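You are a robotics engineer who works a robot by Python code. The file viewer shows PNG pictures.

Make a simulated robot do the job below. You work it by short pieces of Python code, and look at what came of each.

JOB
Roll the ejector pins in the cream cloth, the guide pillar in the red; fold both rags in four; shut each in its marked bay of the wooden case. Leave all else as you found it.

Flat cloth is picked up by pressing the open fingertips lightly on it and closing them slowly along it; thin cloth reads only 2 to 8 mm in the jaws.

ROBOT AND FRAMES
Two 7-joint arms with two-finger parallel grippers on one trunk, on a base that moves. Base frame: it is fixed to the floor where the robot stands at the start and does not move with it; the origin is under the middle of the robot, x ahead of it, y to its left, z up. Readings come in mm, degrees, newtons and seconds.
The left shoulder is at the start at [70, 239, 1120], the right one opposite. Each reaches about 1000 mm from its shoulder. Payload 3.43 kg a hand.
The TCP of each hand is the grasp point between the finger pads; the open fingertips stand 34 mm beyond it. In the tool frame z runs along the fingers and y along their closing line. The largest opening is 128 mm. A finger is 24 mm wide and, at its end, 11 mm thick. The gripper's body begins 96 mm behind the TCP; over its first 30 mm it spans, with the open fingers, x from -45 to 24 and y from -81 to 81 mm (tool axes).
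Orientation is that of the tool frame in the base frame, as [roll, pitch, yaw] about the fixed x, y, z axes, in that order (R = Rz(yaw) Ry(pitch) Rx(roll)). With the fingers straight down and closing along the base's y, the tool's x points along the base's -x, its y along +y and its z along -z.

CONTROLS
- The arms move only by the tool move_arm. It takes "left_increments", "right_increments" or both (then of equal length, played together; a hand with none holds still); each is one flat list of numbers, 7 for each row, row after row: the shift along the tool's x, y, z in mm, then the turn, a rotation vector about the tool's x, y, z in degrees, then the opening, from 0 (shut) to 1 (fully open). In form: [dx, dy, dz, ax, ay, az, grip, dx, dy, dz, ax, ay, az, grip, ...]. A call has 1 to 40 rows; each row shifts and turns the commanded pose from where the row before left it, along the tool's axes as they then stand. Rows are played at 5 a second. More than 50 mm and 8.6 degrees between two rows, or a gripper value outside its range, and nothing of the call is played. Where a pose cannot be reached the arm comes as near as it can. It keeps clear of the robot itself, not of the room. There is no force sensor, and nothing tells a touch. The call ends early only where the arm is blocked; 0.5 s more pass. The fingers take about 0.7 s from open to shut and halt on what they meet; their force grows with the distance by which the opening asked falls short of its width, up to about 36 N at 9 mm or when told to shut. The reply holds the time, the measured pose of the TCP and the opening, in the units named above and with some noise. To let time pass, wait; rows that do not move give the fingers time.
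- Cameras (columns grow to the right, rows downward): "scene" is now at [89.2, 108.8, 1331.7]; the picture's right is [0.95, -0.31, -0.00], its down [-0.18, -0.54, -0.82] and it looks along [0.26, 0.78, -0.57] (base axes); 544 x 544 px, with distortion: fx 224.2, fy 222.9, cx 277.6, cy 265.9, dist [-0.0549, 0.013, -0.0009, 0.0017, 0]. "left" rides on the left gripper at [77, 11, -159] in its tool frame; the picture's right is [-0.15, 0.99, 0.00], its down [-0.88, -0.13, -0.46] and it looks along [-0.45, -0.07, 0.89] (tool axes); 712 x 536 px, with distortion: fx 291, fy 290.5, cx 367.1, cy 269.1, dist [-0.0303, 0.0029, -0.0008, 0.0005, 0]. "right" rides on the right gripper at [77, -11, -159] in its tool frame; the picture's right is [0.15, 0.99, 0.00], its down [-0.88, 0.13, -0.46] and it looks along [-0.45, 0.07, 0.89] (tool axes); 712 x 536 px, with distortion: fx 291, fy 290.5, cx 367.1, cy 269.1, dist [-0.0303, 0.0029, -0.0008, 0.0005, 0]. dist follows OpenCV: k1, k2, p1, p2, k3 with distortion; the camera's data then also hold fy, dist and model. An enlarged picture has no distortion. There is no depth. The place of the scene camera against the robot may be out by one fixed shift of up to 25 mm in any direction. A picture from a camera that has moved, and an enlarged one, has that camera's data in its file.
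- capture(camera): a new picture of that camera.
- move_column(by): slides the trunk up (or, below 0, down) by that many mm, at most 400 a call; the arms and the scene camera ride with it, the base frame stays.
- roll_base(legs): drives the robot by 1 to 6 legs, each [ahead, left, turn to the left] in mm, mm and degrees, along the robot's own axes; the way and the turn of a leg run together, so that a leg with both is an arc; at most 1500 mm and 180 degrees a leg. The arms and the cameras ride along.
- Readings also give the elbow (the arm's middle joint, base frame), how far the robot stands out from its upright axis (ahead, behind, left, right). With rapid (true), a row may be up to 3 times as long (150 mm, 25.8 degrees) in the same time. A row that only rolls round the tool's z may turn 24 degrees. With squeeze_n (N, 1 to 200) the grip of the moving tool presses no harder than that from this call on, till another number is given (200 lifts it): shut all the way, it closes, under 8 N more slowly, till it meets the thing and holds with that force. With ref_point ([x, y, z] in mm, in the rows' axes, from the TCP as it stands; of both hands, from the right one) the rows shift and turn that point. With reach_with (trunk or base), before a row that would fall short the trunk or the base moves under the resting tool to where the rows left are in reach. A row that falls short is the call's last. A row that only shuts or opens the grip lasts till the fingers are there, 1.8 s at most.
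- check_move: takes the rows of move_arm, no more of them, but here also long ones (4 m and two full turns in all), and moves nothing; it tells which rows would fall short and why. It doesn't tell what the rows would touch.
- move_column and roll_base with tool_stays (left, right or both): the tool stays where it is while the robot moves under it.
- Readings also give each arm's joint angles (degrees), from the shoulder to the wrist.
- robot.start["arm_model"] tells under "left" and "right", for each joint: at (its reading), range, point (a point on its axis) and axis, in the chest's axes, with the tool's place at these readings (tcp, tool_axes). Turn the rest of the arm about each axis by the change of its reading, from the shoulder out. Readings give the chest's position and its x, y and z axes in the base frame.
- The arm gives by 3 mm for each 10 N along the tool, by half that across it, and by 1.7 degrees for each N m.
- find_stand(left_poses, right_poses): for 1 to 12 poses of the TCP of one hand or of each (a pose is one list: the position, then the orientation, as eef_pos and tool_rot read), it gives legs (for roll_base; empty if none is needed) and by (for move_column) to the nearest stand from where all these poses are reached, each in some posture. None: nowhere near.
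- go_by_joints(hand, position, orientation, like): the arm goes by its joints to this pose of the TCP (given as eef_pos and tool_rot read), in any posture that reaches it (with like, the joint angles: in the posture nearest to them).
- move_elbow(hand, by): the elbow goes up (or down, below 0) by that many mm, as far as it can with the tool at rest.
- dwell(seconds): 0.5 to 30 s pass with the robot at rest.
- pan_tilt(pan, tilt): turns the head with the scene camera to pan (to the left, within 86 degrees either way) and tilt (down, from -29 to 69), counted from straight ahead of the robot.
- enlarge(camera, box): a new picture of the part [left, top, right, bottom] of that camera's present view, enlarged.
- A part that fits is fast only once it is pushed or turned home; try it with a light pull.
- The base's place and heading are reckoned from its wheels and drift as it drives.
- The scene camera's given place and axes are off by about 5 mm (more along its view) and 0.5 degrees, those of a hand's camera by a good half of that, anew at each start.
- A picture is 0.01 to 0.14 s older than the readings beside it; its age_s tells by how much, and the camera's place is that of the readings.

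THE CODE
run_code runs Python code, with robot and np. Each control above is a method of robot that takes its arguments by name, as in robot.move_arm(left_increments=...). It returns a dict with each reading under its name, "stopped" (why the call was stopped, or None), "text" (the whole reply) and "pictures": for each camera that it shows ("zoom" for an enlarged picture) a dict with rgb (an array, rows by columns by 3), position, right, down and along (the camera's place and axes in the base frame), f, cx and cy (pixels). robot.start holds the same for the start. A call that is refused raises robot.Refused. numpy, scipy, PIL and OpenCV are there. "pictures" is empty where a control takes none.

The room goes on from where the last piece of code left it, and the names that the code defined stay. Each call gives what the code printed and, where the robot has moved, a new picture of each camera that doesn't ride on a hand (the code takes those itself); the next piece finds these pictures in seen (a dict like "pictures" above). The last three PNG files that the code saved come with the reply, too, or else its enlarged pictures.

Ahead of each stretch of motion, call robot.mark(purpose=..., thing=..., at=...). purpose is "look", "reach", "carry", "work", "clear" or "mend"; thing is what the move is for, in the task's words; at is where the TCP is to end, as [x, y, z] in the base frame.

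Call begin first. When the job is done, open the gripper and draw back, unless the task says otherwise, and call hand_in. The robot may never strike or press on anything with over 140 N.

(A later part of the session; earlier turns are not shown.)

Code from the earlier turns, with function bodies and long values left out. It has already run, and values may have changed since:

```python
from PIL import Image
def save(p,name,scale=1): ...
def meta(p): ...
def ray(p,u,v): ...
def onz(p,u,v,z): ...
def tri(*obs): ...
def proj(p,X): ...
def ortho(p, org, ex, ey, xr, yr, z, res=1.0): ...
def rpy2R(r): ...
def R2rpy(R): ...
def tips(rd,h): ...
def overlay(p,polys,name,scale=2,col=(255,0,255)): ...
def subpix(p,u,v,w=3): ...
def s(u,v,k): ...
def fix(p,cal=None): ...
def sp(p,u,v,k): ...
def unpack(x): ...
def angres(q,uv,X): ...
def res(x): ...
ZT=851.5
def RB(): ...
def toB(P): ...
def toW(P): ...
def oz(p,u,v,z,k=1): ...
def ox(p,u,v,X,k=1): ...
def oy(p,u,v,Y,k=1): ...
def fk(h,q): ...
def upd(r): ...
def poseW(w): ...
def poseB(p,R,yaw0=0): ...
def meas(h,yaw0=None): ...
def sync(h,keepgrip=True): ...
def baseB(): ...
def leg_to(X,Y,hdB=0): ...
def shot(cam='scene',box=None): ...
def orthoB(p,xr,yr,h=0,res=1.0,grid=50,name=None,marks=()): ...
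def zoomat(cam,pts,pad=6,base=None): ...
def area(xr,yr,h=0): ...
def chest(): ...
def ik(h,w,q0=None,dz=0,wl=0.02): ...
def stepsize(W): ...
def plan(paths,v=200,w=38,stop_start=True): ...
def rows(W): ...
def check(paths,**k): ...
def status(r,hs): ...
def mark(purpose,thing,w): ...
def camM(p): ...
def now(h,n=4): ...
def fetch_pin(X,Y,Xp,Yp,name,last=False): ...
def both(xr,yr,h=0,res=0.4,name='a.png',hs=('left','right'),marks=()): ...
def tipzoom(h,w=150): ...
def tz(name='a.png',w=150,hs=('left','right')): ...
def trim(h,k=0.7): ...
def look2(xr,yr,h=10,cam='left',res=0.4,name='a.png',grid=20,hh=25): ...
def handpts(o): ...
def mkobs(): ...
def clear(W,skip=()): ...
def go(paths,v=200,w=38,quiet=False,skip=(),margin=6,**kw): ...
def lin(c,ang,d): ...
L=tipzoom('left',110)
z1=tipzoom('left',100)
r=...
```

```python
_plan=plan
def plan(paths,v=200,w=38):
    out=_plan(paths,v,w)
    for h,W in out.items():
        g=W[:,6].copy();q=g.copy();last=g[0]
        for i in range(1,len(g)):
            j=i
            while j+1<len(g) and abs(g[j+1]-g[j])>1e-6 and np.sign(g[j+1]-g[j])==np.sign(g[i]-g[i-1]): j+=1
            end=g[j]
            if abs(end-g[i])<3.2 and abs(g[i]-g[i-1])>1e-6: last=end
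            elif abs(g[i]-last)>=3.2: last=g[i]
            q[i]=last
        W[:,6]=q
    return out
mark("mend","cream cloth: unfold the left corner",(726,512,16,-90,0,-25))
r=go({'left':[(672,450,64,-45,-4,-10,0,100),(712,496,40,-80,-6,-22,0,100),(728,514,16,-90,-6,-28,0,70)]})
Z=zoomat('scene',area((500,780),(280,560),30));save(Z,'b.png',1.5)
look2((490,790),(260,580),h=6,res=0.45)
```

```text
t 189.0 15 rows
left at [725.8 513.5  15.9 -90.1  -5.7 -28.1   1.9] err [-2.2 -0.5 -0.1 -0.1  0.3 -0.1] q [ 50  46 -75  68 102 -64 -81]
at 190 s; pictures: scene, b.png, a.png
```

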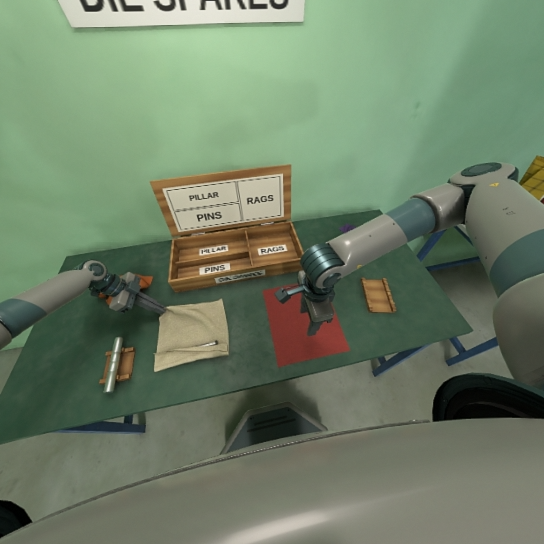

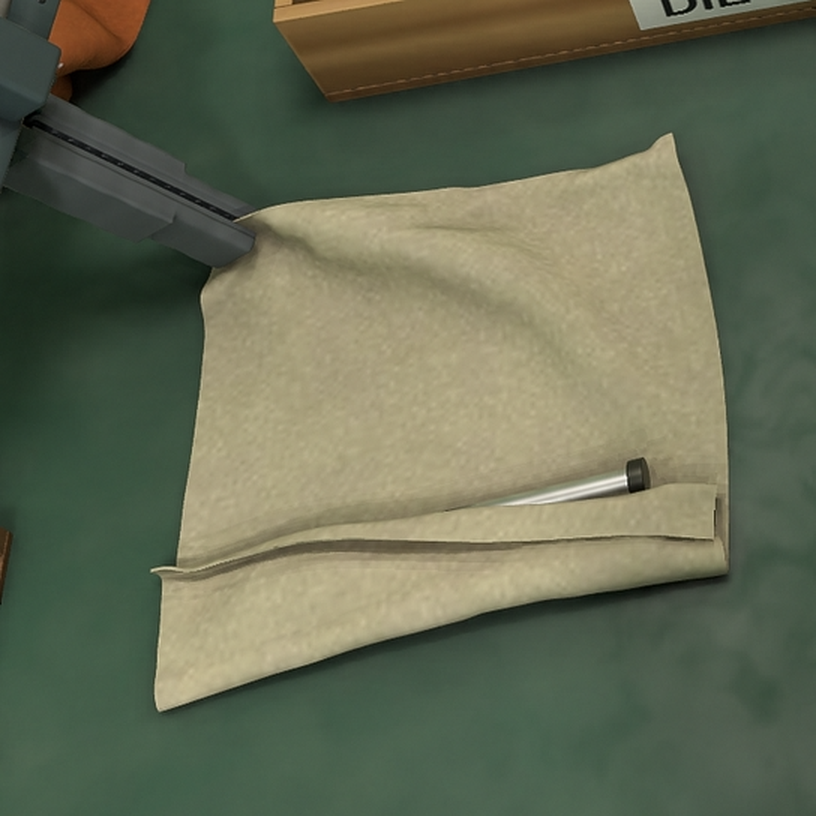

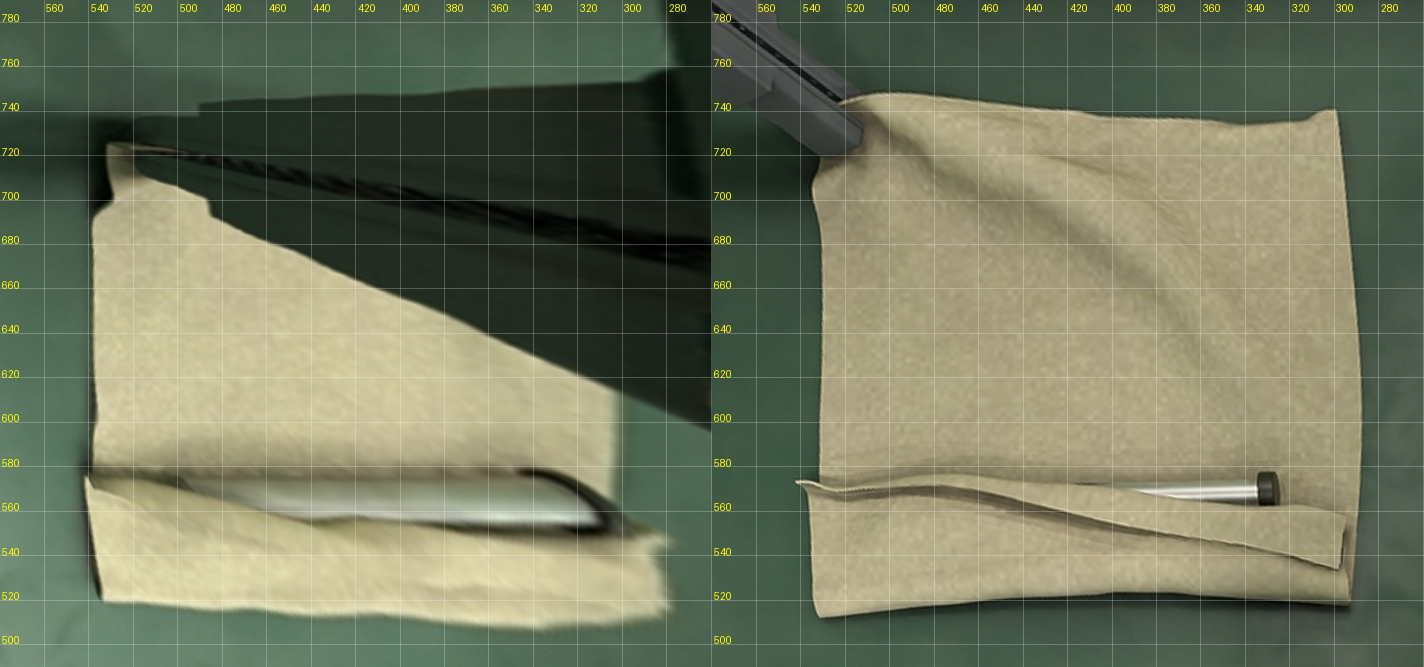

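```python
mark("reach","far edge of the cream cloth",(728,318,0,-90,0,0))
r=go({'right':[(690,260,75,-90,0,0,36),(732,318,26,-90,-1.2,0,30,120)]})
L=tipzoom('right',110);save(L,'b.png',1.3)
look2((660,790),(270,420),h=2,res=0.25,cam='right',grid=10)
```

```text
t 192.6 12 rows
right at [730.1 314.2  26.  -89.9  -1.4  -0.   30.4] err [-1.9 -3.8  0.   0.1 -0.2 -0. ] q [  68   -6 -106   58 -101   68  -22]
at 193 s; pictures: scene, b.png, a.png
```

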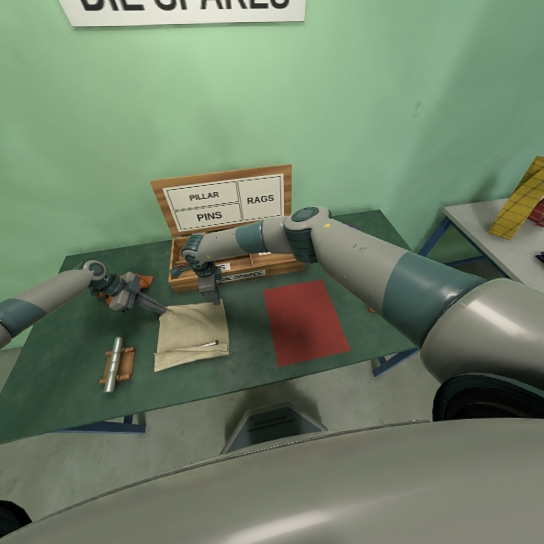

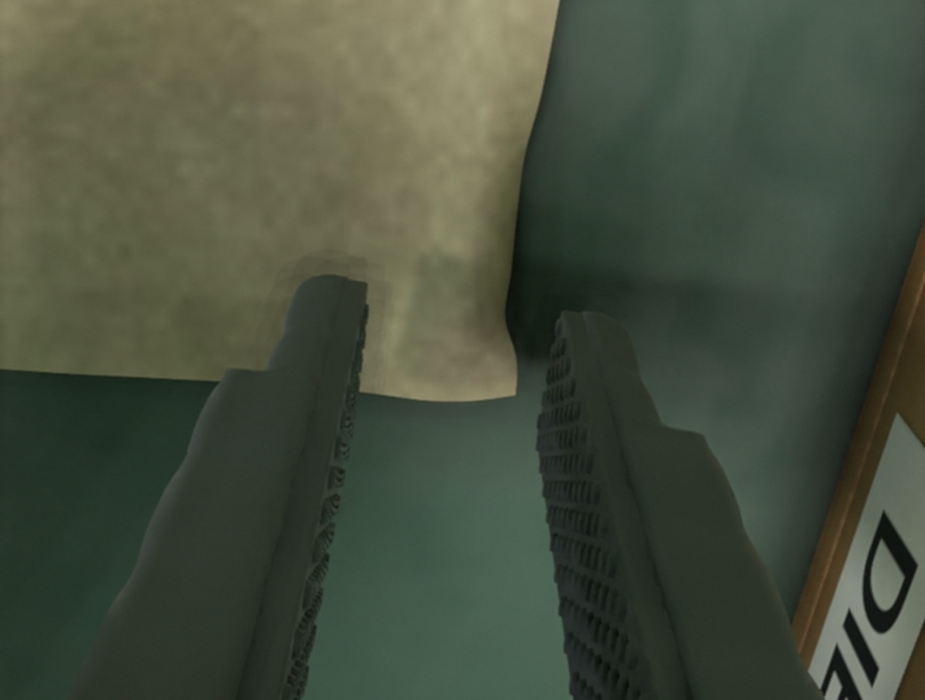

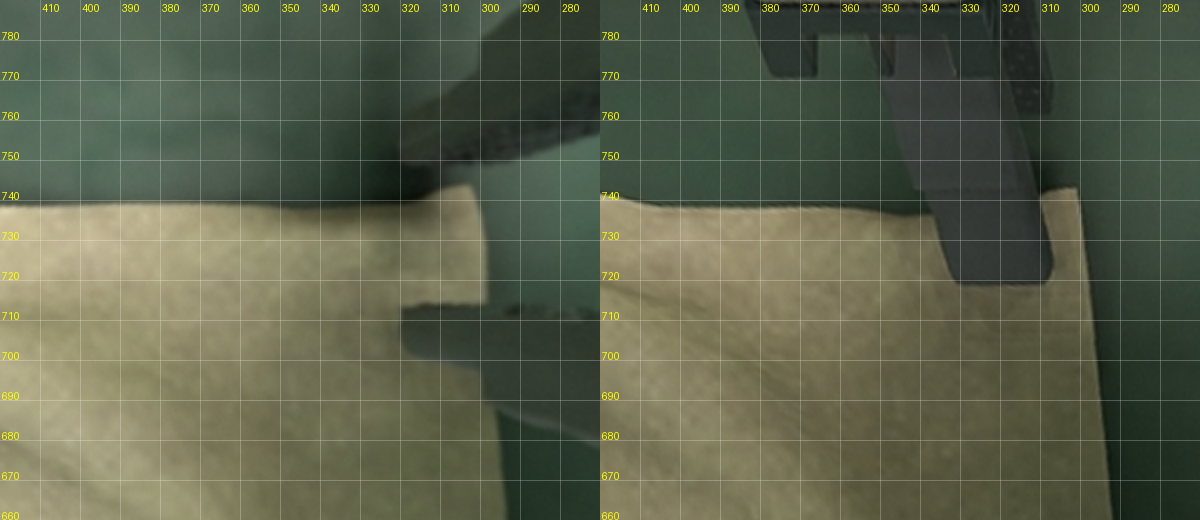

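```python
trim('right',0.7)
def scoop_wps(E,ang,yaw,depth=16,out=12,press=-4,tilt=1.2,push=2):
    """E: point on the edge; ang: outward direction (deg)"""
    n=np.array([np.cos(np.radians(ang)),np.sin(np.radians(ang))]);E=np.array(E,float);o=depth+out
    c0=E+n*(out-depth)/2;c1=E-n*(depth-push-1);t=-tilt*n;cm=(c0+c1)/2
    down=[(*c0,9,yaw,*t,o,80),(*c0,press,yaw,*t,o,25)]
    shut=[(*cm,press,yaw,*t,o/2,-0.8),(*c1,press,yaw,*(0.7*t),0,-0.8),(*c1,press+1.5,yaw,*(0.3*t),0,-0.4)]
    return down,shut
d,s_=scoop_wps((738,326),0,-90)
r=go({'right':d})
mark("work","cream cloth: pinch the far edge",(725,326,0,-90,0,0))
r=go({'right':s_})
tz('a.png',100)
```

```text
t 193.7 4 rows
right at [735.4 326.4   0.  -89.8  -1.5   0.1  28.4] err [-0.6  0.4  4.   0.2 -0.3  0.1] q [  65  -10 -106   48 -101   66  -26]
t 196.2 10 rows
right at [726.3 327.7  -0.7 -89.8  -0.2  -0.1   3.4] err [ 1.3  1.7  1.8  0.2  0.2 -0.1] q [  66   -8 -107   54 -103   66  -22]
at 196 s; pictures: scene, a.png
```

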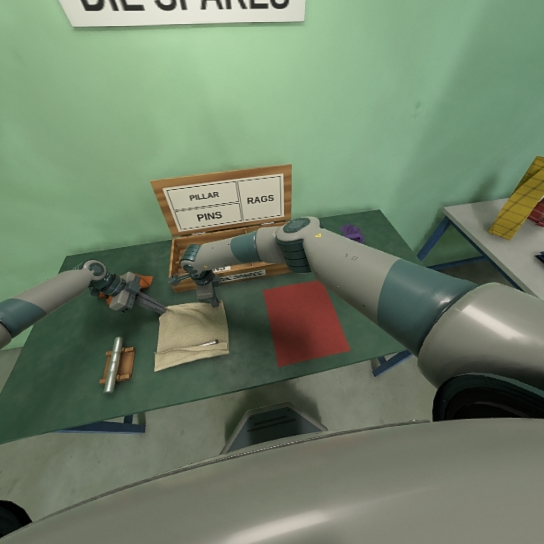

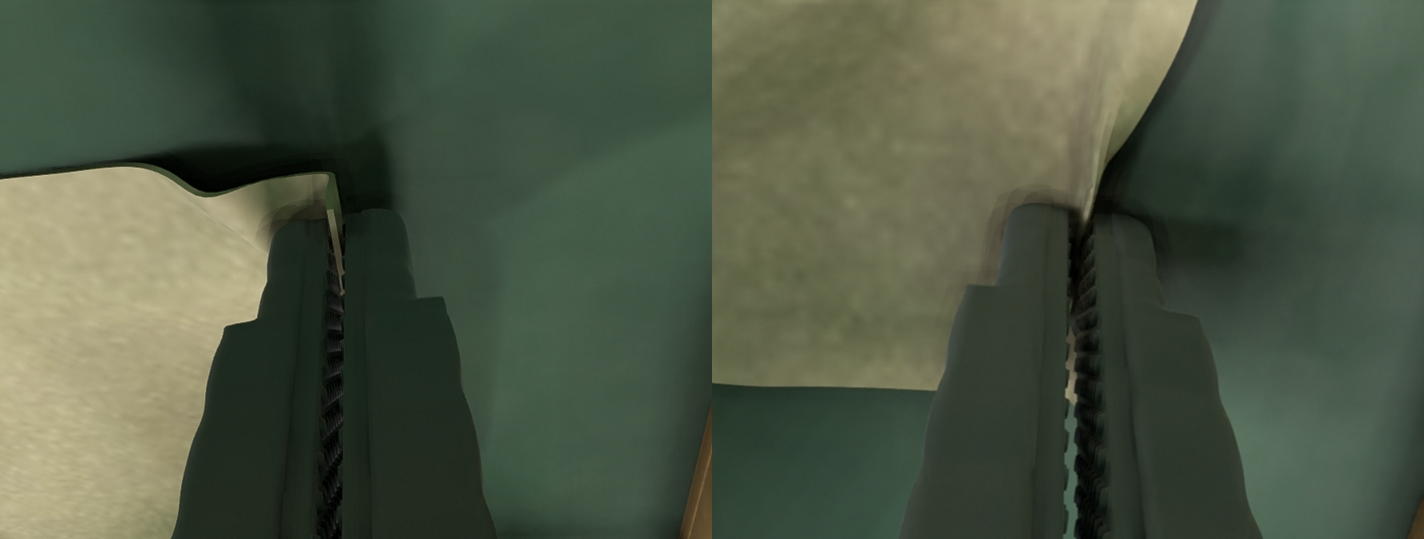

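```python
mark("work","cream cloth: wrap over the pins",(440,321,30,-90,30,0))
F={'right':[(716,324,36,-90,2,0,0,100),(660,322,112,-90,8,0,0,140),(565,321,142,-90,16,0,0,140),(480,321,105,-90,24,0,0,120),(443,321,45,-90,30,0,0,80)],
   'left':[(724,512,44,-90,-2,-20,0,100),(664,510,120,-90,8,-6,0,140),(565,509,152,-90,16,0,0,140),(474,509,111,-90,24,0,0,120),(434,509,47,-90,30,0,0,80)]}
rr=check(F)
if 'every row' in rr['text']:
    r=go(F)
    Z=zoomat('scene',area((400,640),(280,550),20));save(Z,'b.png',1.5)
    look2((400,620),(270,570),h=10)
```

```text
19 rows: left hand would fall short: row 12, 13, 14 (row 12: joint 4 at its end (1 is at the shoulder); short by 7.0 mm and 1.0 degrees; another posture of the arm reaches the last pose; with reach_with the robot looks for a place from which the rows are in reach)
at 196 s; pictures: scene
```

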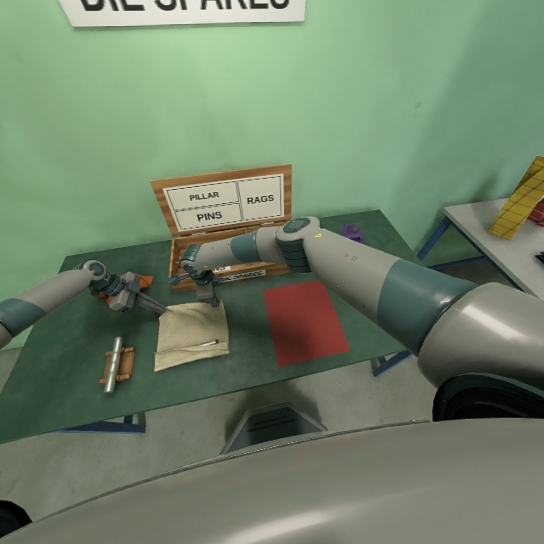

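```python
F['left']=[(724,512,44,-90,-2,-24,0,100),(664,510,120,-90,6,-20,0,140),(565,509,152,-90,12,-18,0,140),(474,509,108,-90,20,-18,0,120),(434,509,47,-90,30,-14,0,80)]
rr=check(F)
if 'every row' in rr['text']:
    r=go(F)
    Z=zoomat('scene',area((400,640),(280,550),20));save(Z,'b.png',1.5)
    look2((400,620),(270,570),h=10)
```

```text
19 rows: every row is in reach
t 200.5 19 rows
right at [441.9 319.6  46.1 -89.8  30.1   0.2   1.8] err [-1.1 -1.4  1.1  0.2  0.1  0.2] q [  62  -17 -131  112 -146   99   55]
left at [435.1 508.4  46.8 -89.9  29.6 -14.2   1.9] err [ 1.1 -0.6 -0.2  0.1 -0.4 -0.2] q [ 14  75 -87 135 -18 -48  12]
at 201 s; pictures: scene, b.png, a.png
```

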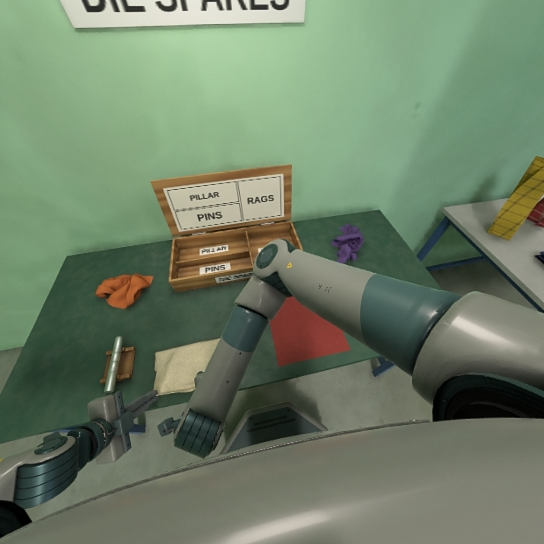

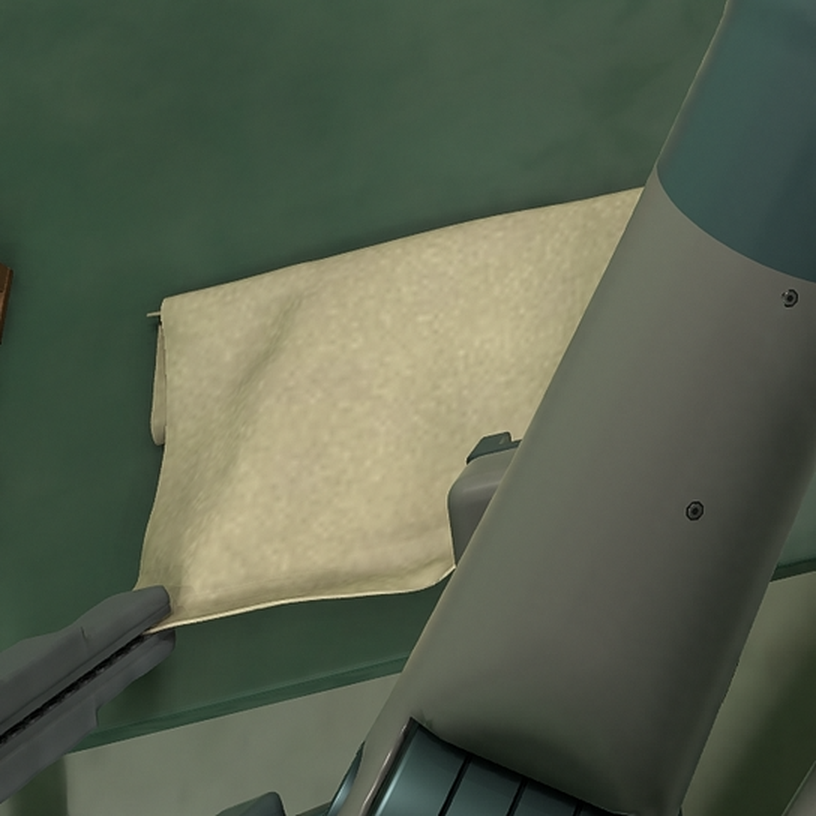

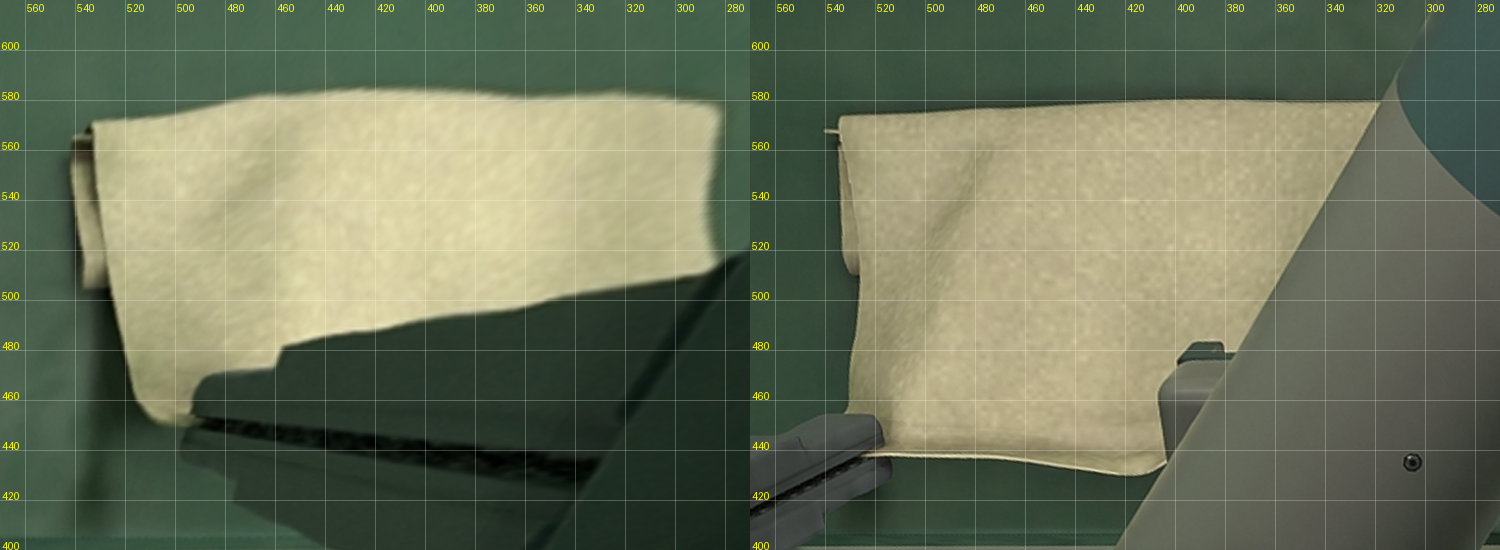

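```python
P={'right':[(437,321,13,-90,33,0,0,50),(428,321,11,-90,33,0,18,-0.6),(404,321,12,-90,28,0,24,60),(414,321,40,-90,10,0,30,120),(470,170,110,-90,3,0,60),(520,40,150,-90,0,0,60)],
   'left':[(429,509,14,-90,33,-10,0,50),(421,509,12,-90,33,-10,18,-0.6),(398,509,13,-90,28,-10,24,60),(410,509,40,-85,10,-10,30,120),(480,470,62,-45,0,-4,70),(525,412,42,0,0,0,84,140)]}
rr=check(P)
if 'every row' in rr['text']:
    r=go({h:P[h][:1] for h in P})
    mark("reach","bundle of pins",(525,412,42,0,0,0))
    r=go({h:P[h][1:] for h in P})
    Z=zoomat('scene',area((400,640),(280,550),20));save(Z,'b.png',1.5)
    look2((390,620),(270,570),h=14)
```

```text
25 rows: every row is in reach
t 201.8 3 rows
right at [435.  320.1  13.6 -89.8  32.8   0.1   1.8] err [-2.  -0.9  0.6  0.2 -0.2  0.1] q [  56  -17 -134  107 -152  100   54]
left at [429.9 507.9  14.6 -90.2  32.7 -10.    1.9] err [ 0.9 -1.1  0.6 -0.2 -0.3  0. ] q [ 10  70 -87 131 -25 -54  14]
t 207.3 22 rows
right at [520.5  40.1 149.8 -90.1   0.    0.2  59.9] err [ 0.5  0.1 -0.2 -0.1  0.   0.2] q [  84   37 -119  134 -118   71   13]
left at [524.5 411.2  41.9   0.2  -0.1  -0.   84.1] err [-0.5 -0.8 -0.1  0.2 -0.1 -0. ] q [ 33  45 -70 123  46 -90  71]
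at 207 s; pictures: scene, b.png, a.png
```

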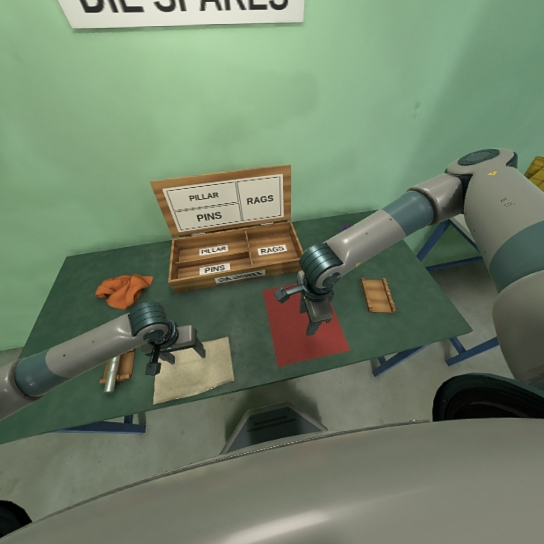

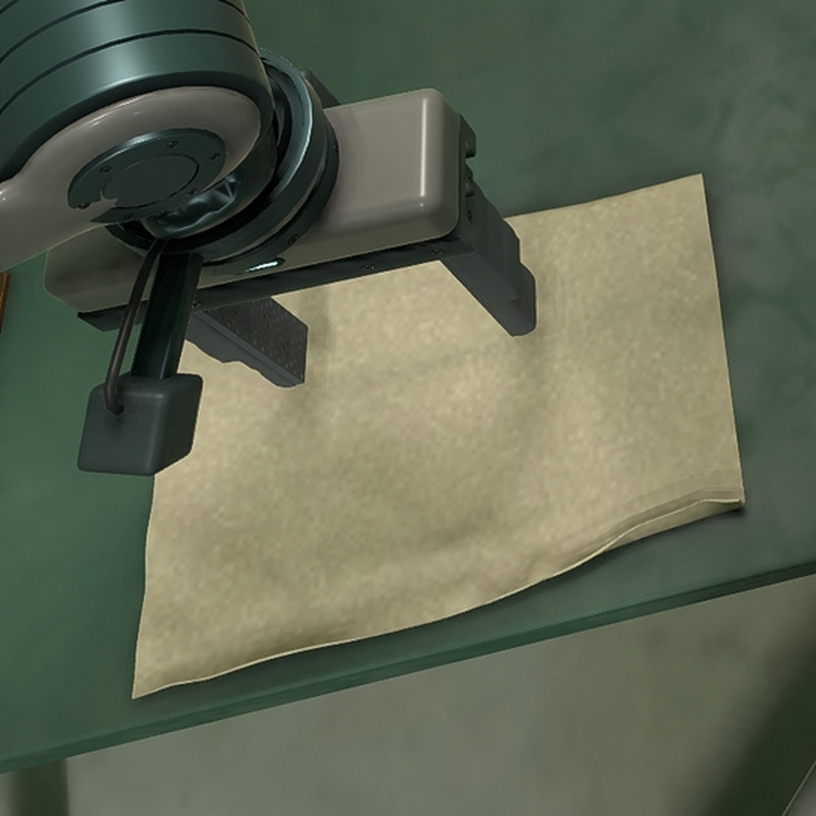

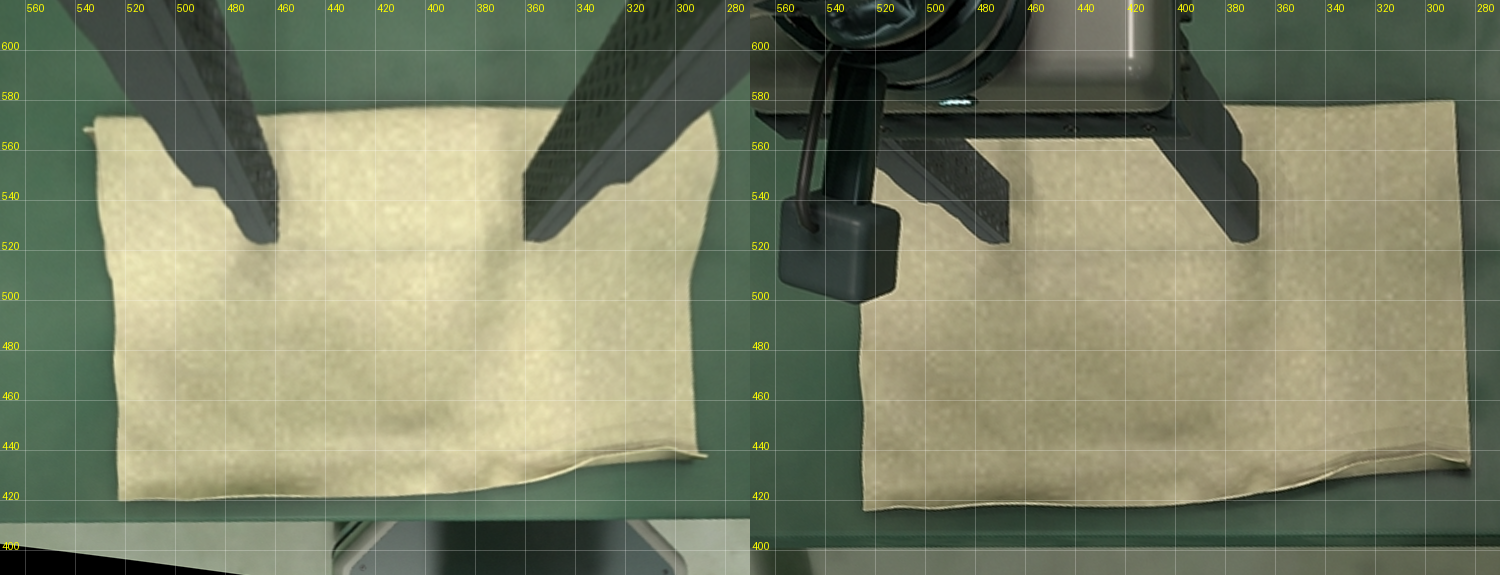

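```python
r=go({'left':[(533,412,24,0,0,0,84,60),(533,412,14.5,0,0,0,84,20)]})
tz('a.png',220,hs=('left',))
```

```text
t 208.4 4 rows
left at [532.7 411.2  15.    0.2  -0.2  -0.1  84.1] err [-0.3 -0.8  0.5  0.2 -0.2 -0.1] q [ 32  44 -71 118  44 -87  69]
at 208 s; pictures: scene, a.png
```

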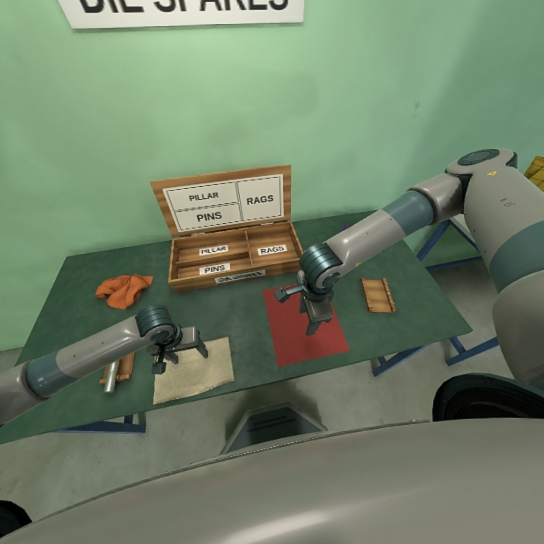

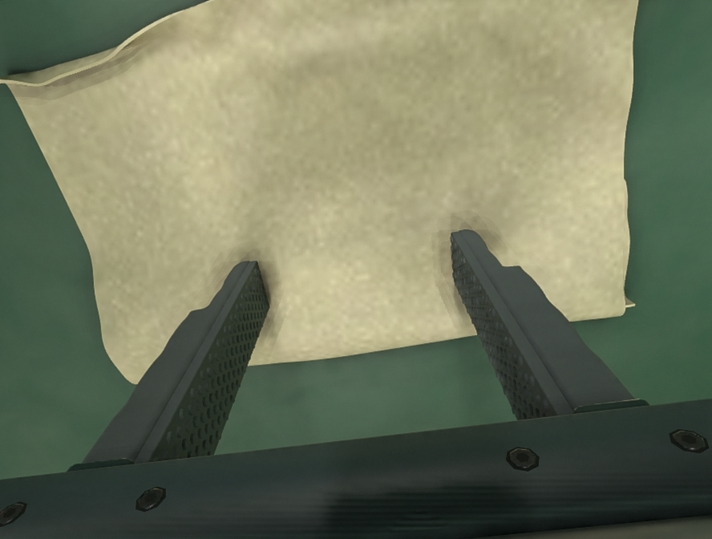

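```python
mark("work","bundle of pins: roll it up",(612,412,13,0,0,0))
r=go({'left':[(534,412,12.5,0,0,0,84,-0.2),(575,412,12.5,0,0,0,84,40)]})
look2((410,660),(270,570),h=14)
```

```text
t 210.0 6 rows
left at [574.1 410.9  13.5   0.2   0.   -0.8  84. ] err [-0.9 -1.1  1.   0.2  0.  -0.8] q [ 34  42 -70 113  47 -86  65]
at 210 s; pictures: scene, a.png
```

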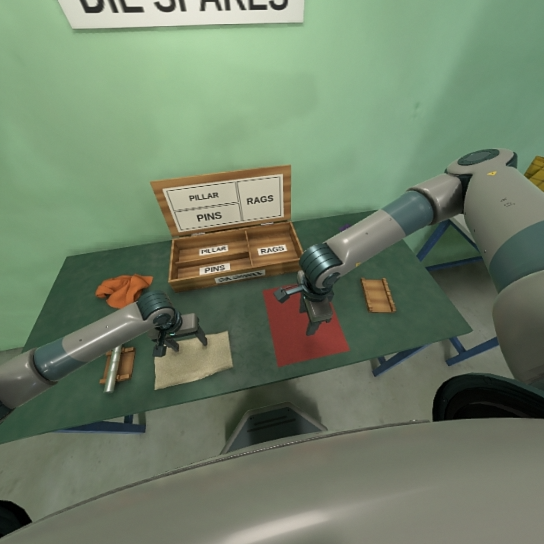

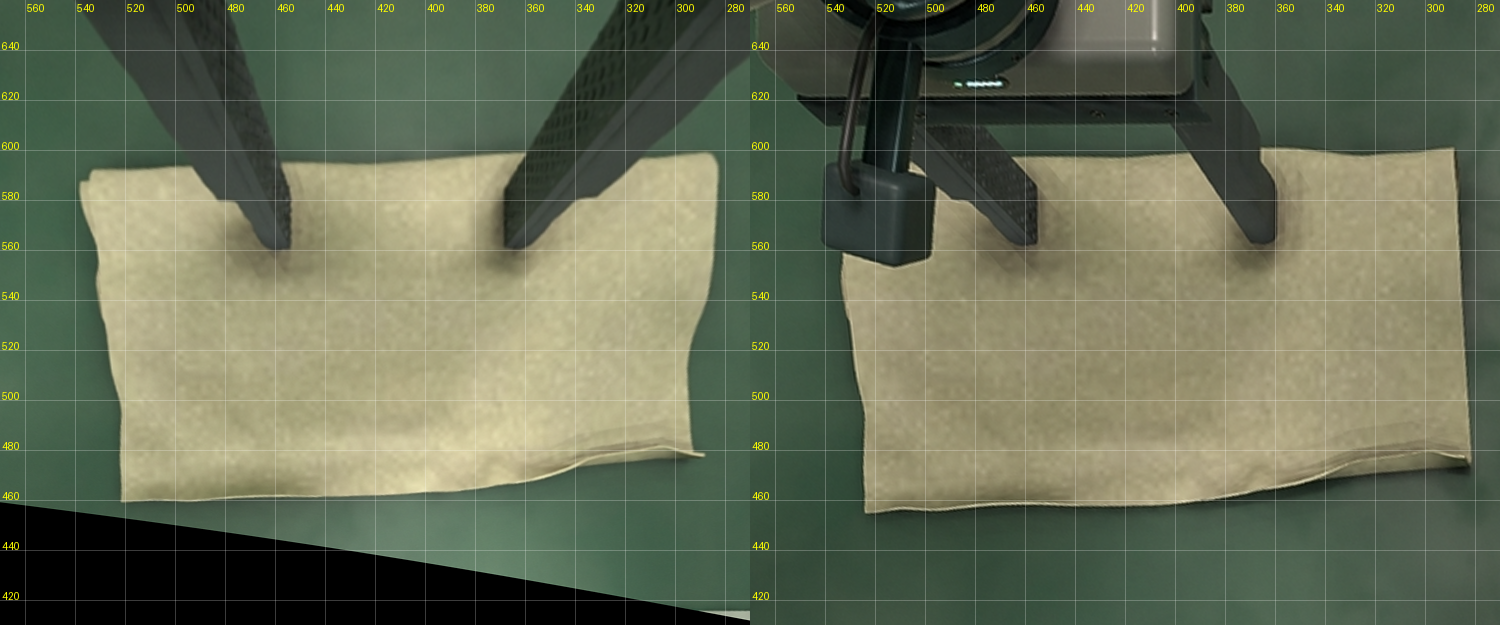

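```python
r=go({'left':[(611,412,12.5,0,0,0,84,45),(609,412,30,0,0,0,84,80),(574,412,30,0,0,0,84,120)]})
look2((460,680),(270,570),h=14)
```

```text
t 211.9 6 rows
left at [573.8 411.7  32.9   0.2   0.   -0.3  84.1] err [-0.2 -0.3  2.9  0.2  0.  -0.3] q [ 36  43 -70 115  48 -88  66]
at 212 s; pictures: scene, a.png
```

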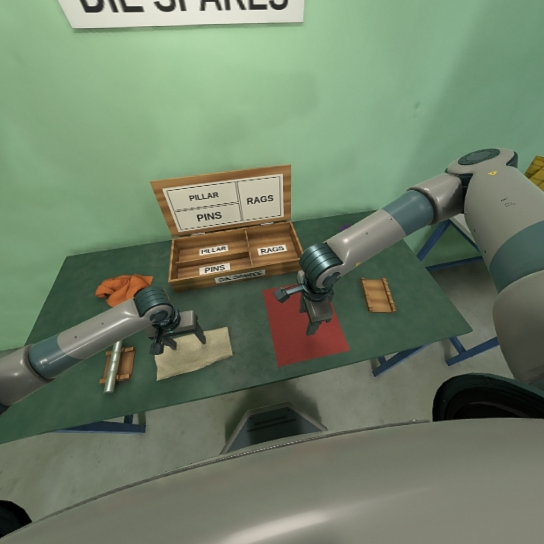

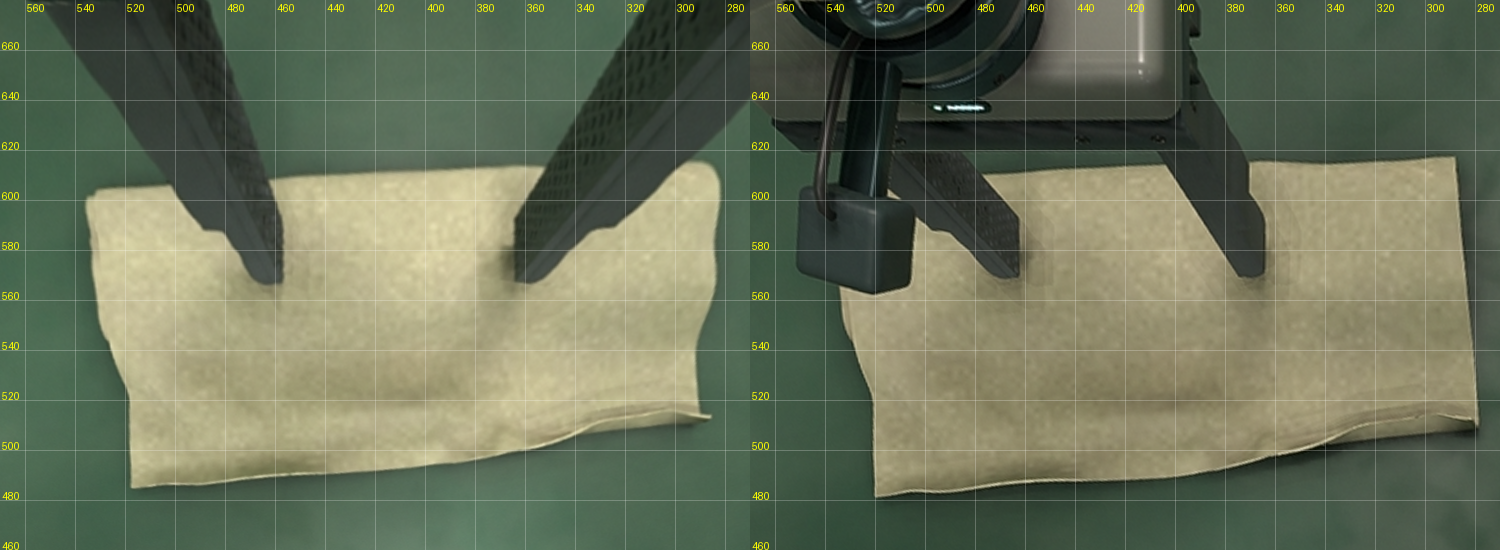

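```python
r=go({'left':[(570,412,24,2.5,0,-0.8,84,-0.2),(570,412,11.5,2.5,0,-0.8,84,30),(644,412,11.5,-2.5,0,-0.8,84,45),(642,412,30,-2,0,-0.8,84,80),(606,412,30,0,0,-0.8,84,120)]})
look2((500,720),(270,570),h=14)
z=zoomat('scene',area((550,670),(280,545),25));save(z,'b.png',1.5)
```

```text
t 215.1 13 rows
left at [606.6 410.   31.7   0.1  -0.1  -0.9  84.1] err [ 0.6 -2.   1.7  0.1 -0.1 -0.1] q [ 38  41 -69 110  50 -87  62]
at 215 s; pictures: scene, a.png, b.png
```

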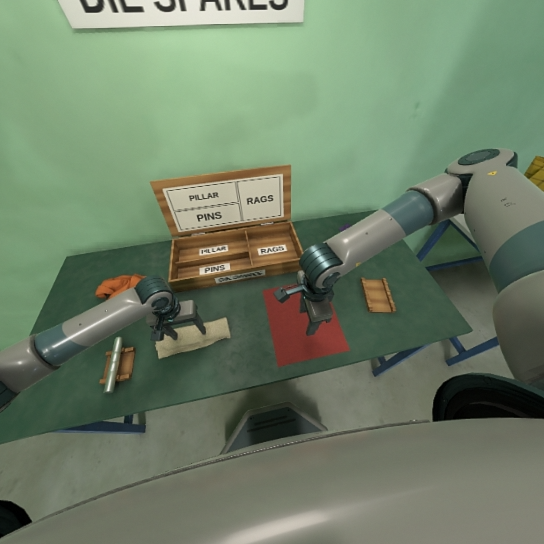

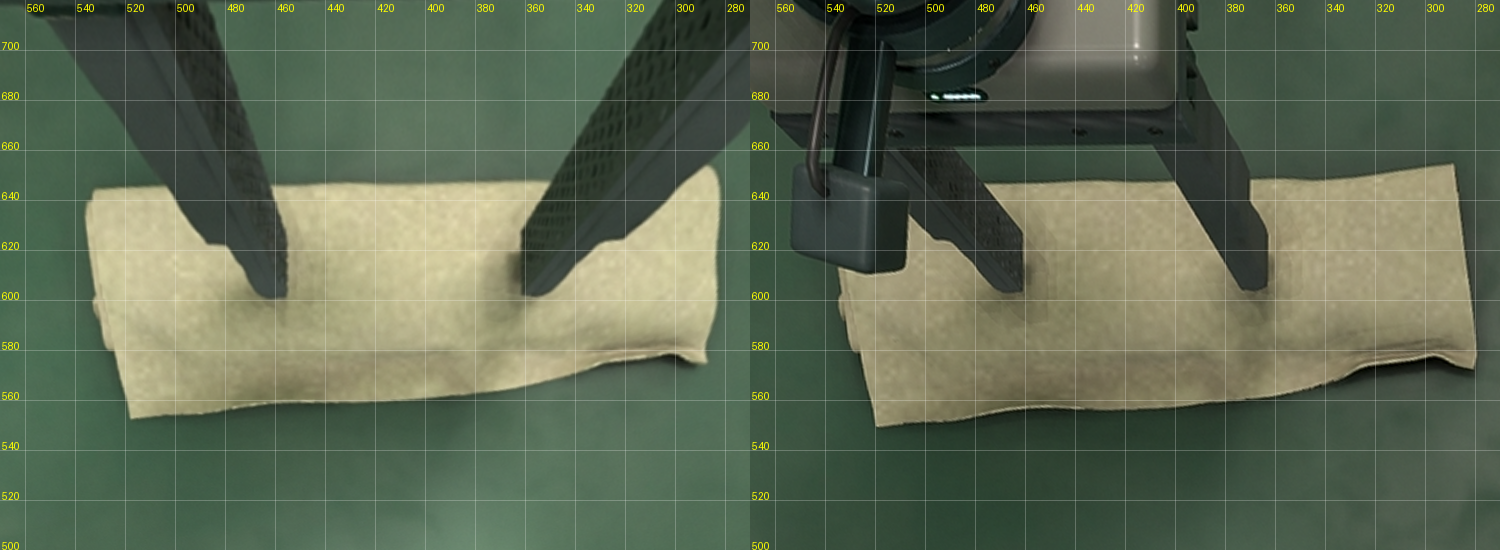

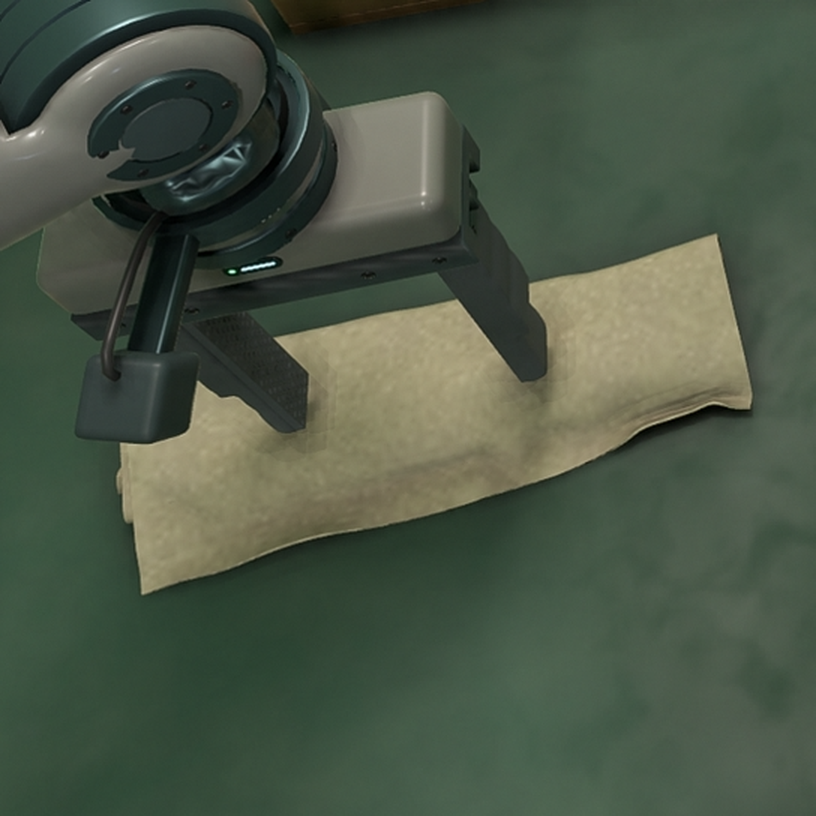

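```python
r=go({'left':[(604,412,24,1,0,-0.8,84,-0.2),(604,412,12.5,1,0,-0.8,84,30),(660,412,12.5,-2,0,-0.8,84,45),(660,414,35,-4,0,-0.8,84,80),(645,490,60,-50,0,0,84)]})
look2((540,740),(270,570),h=14)
z=zoomat('scene',area((590,690),(280,545),25));save(z,'b.png',1.5)
z=zoomat('left',area((590,690),(500,545),25));save(z,'c.png',1.2)
```

```text
t 219.2 18 rows
left at [644.3 490.   59.5 -49.9  -0.2  -0.1  84.1] err [-0.7 -0.  -0.5  0.1 -0.2 -0.1] q [ 48  50 -75 106  59 -80   6]
at 219 s; pictures: scene, a.png, b.png, c.png
```

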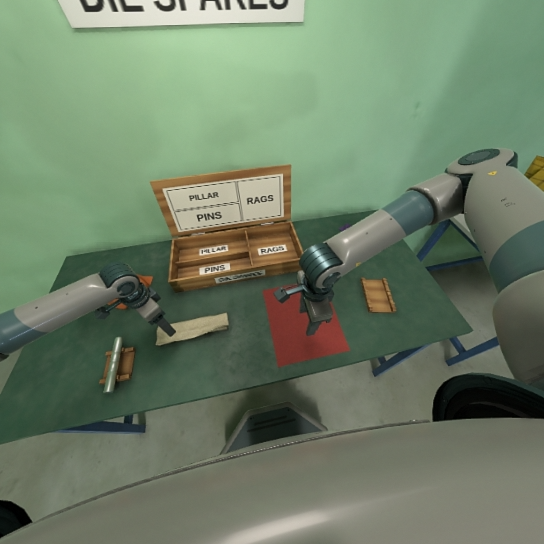

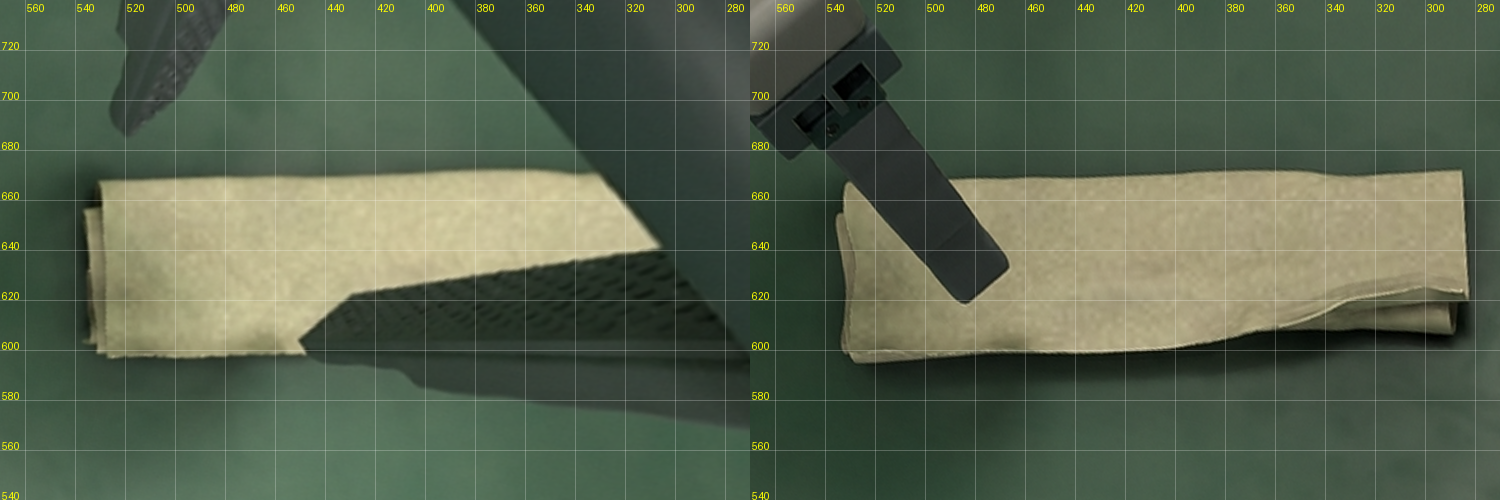

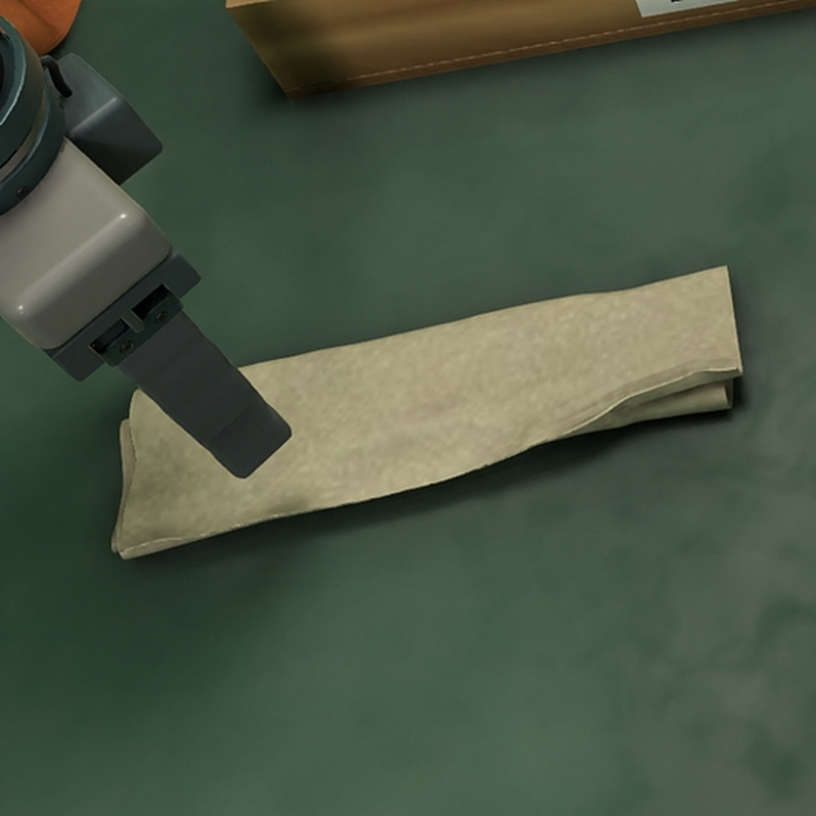

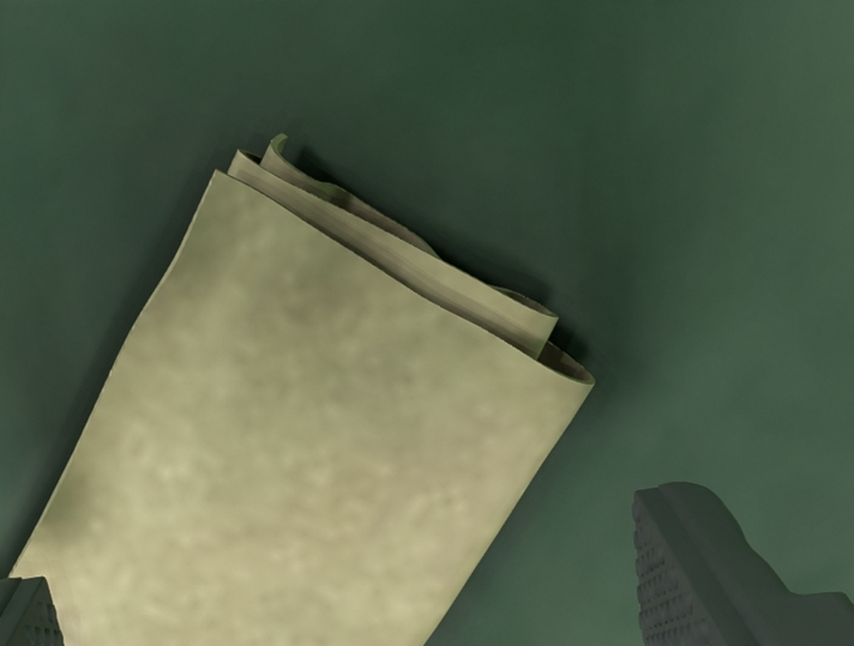

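```python
mark("reach","guide pillar",(560,654,18,0,0,0))
r=go({'left':[(600,590,90,-20,0,0,70),(560,654,75,0,0,0,60)],'right':[(520,-100,150,-90,0,0,50),(510,-230,130,-90,0,0,34)]})
L=shot('left');Z=zoomat('scene',area((460,660),(590,720),45))
ims=[]
for hh in (25,32):
    ims+= [np.array(orthoB(p,(450,670),(590,720),hh,0.35,grid=20)) for p in (L,Z)]
Image.fromarray(np.hstack(ims)).save('a.png');save(L,'b.png',1.3)
print(toB(fix(L)['position'])-[0,0,ZT])
```

```text
t 221.8 9 rows
left at [560.7 650.2  75.8  -0.    0.1  -0.4  60.1] err [ 0.7 -3.8  0.8 -0.   0.1 -0.4] q [ 36  73 -68 113  64 -69  42]
right at [ 511.3 -233.1  130.8  -90.1   -0.2    0.2   34.1] err [ 1.3 -3.1  0.8 -0.1 -0.2  0.2] q [  87   78 -123  126 -114   62  -36]
[481.5 664.7 264.4]
at 222 s; pictures: scene, a.png, b.png
```

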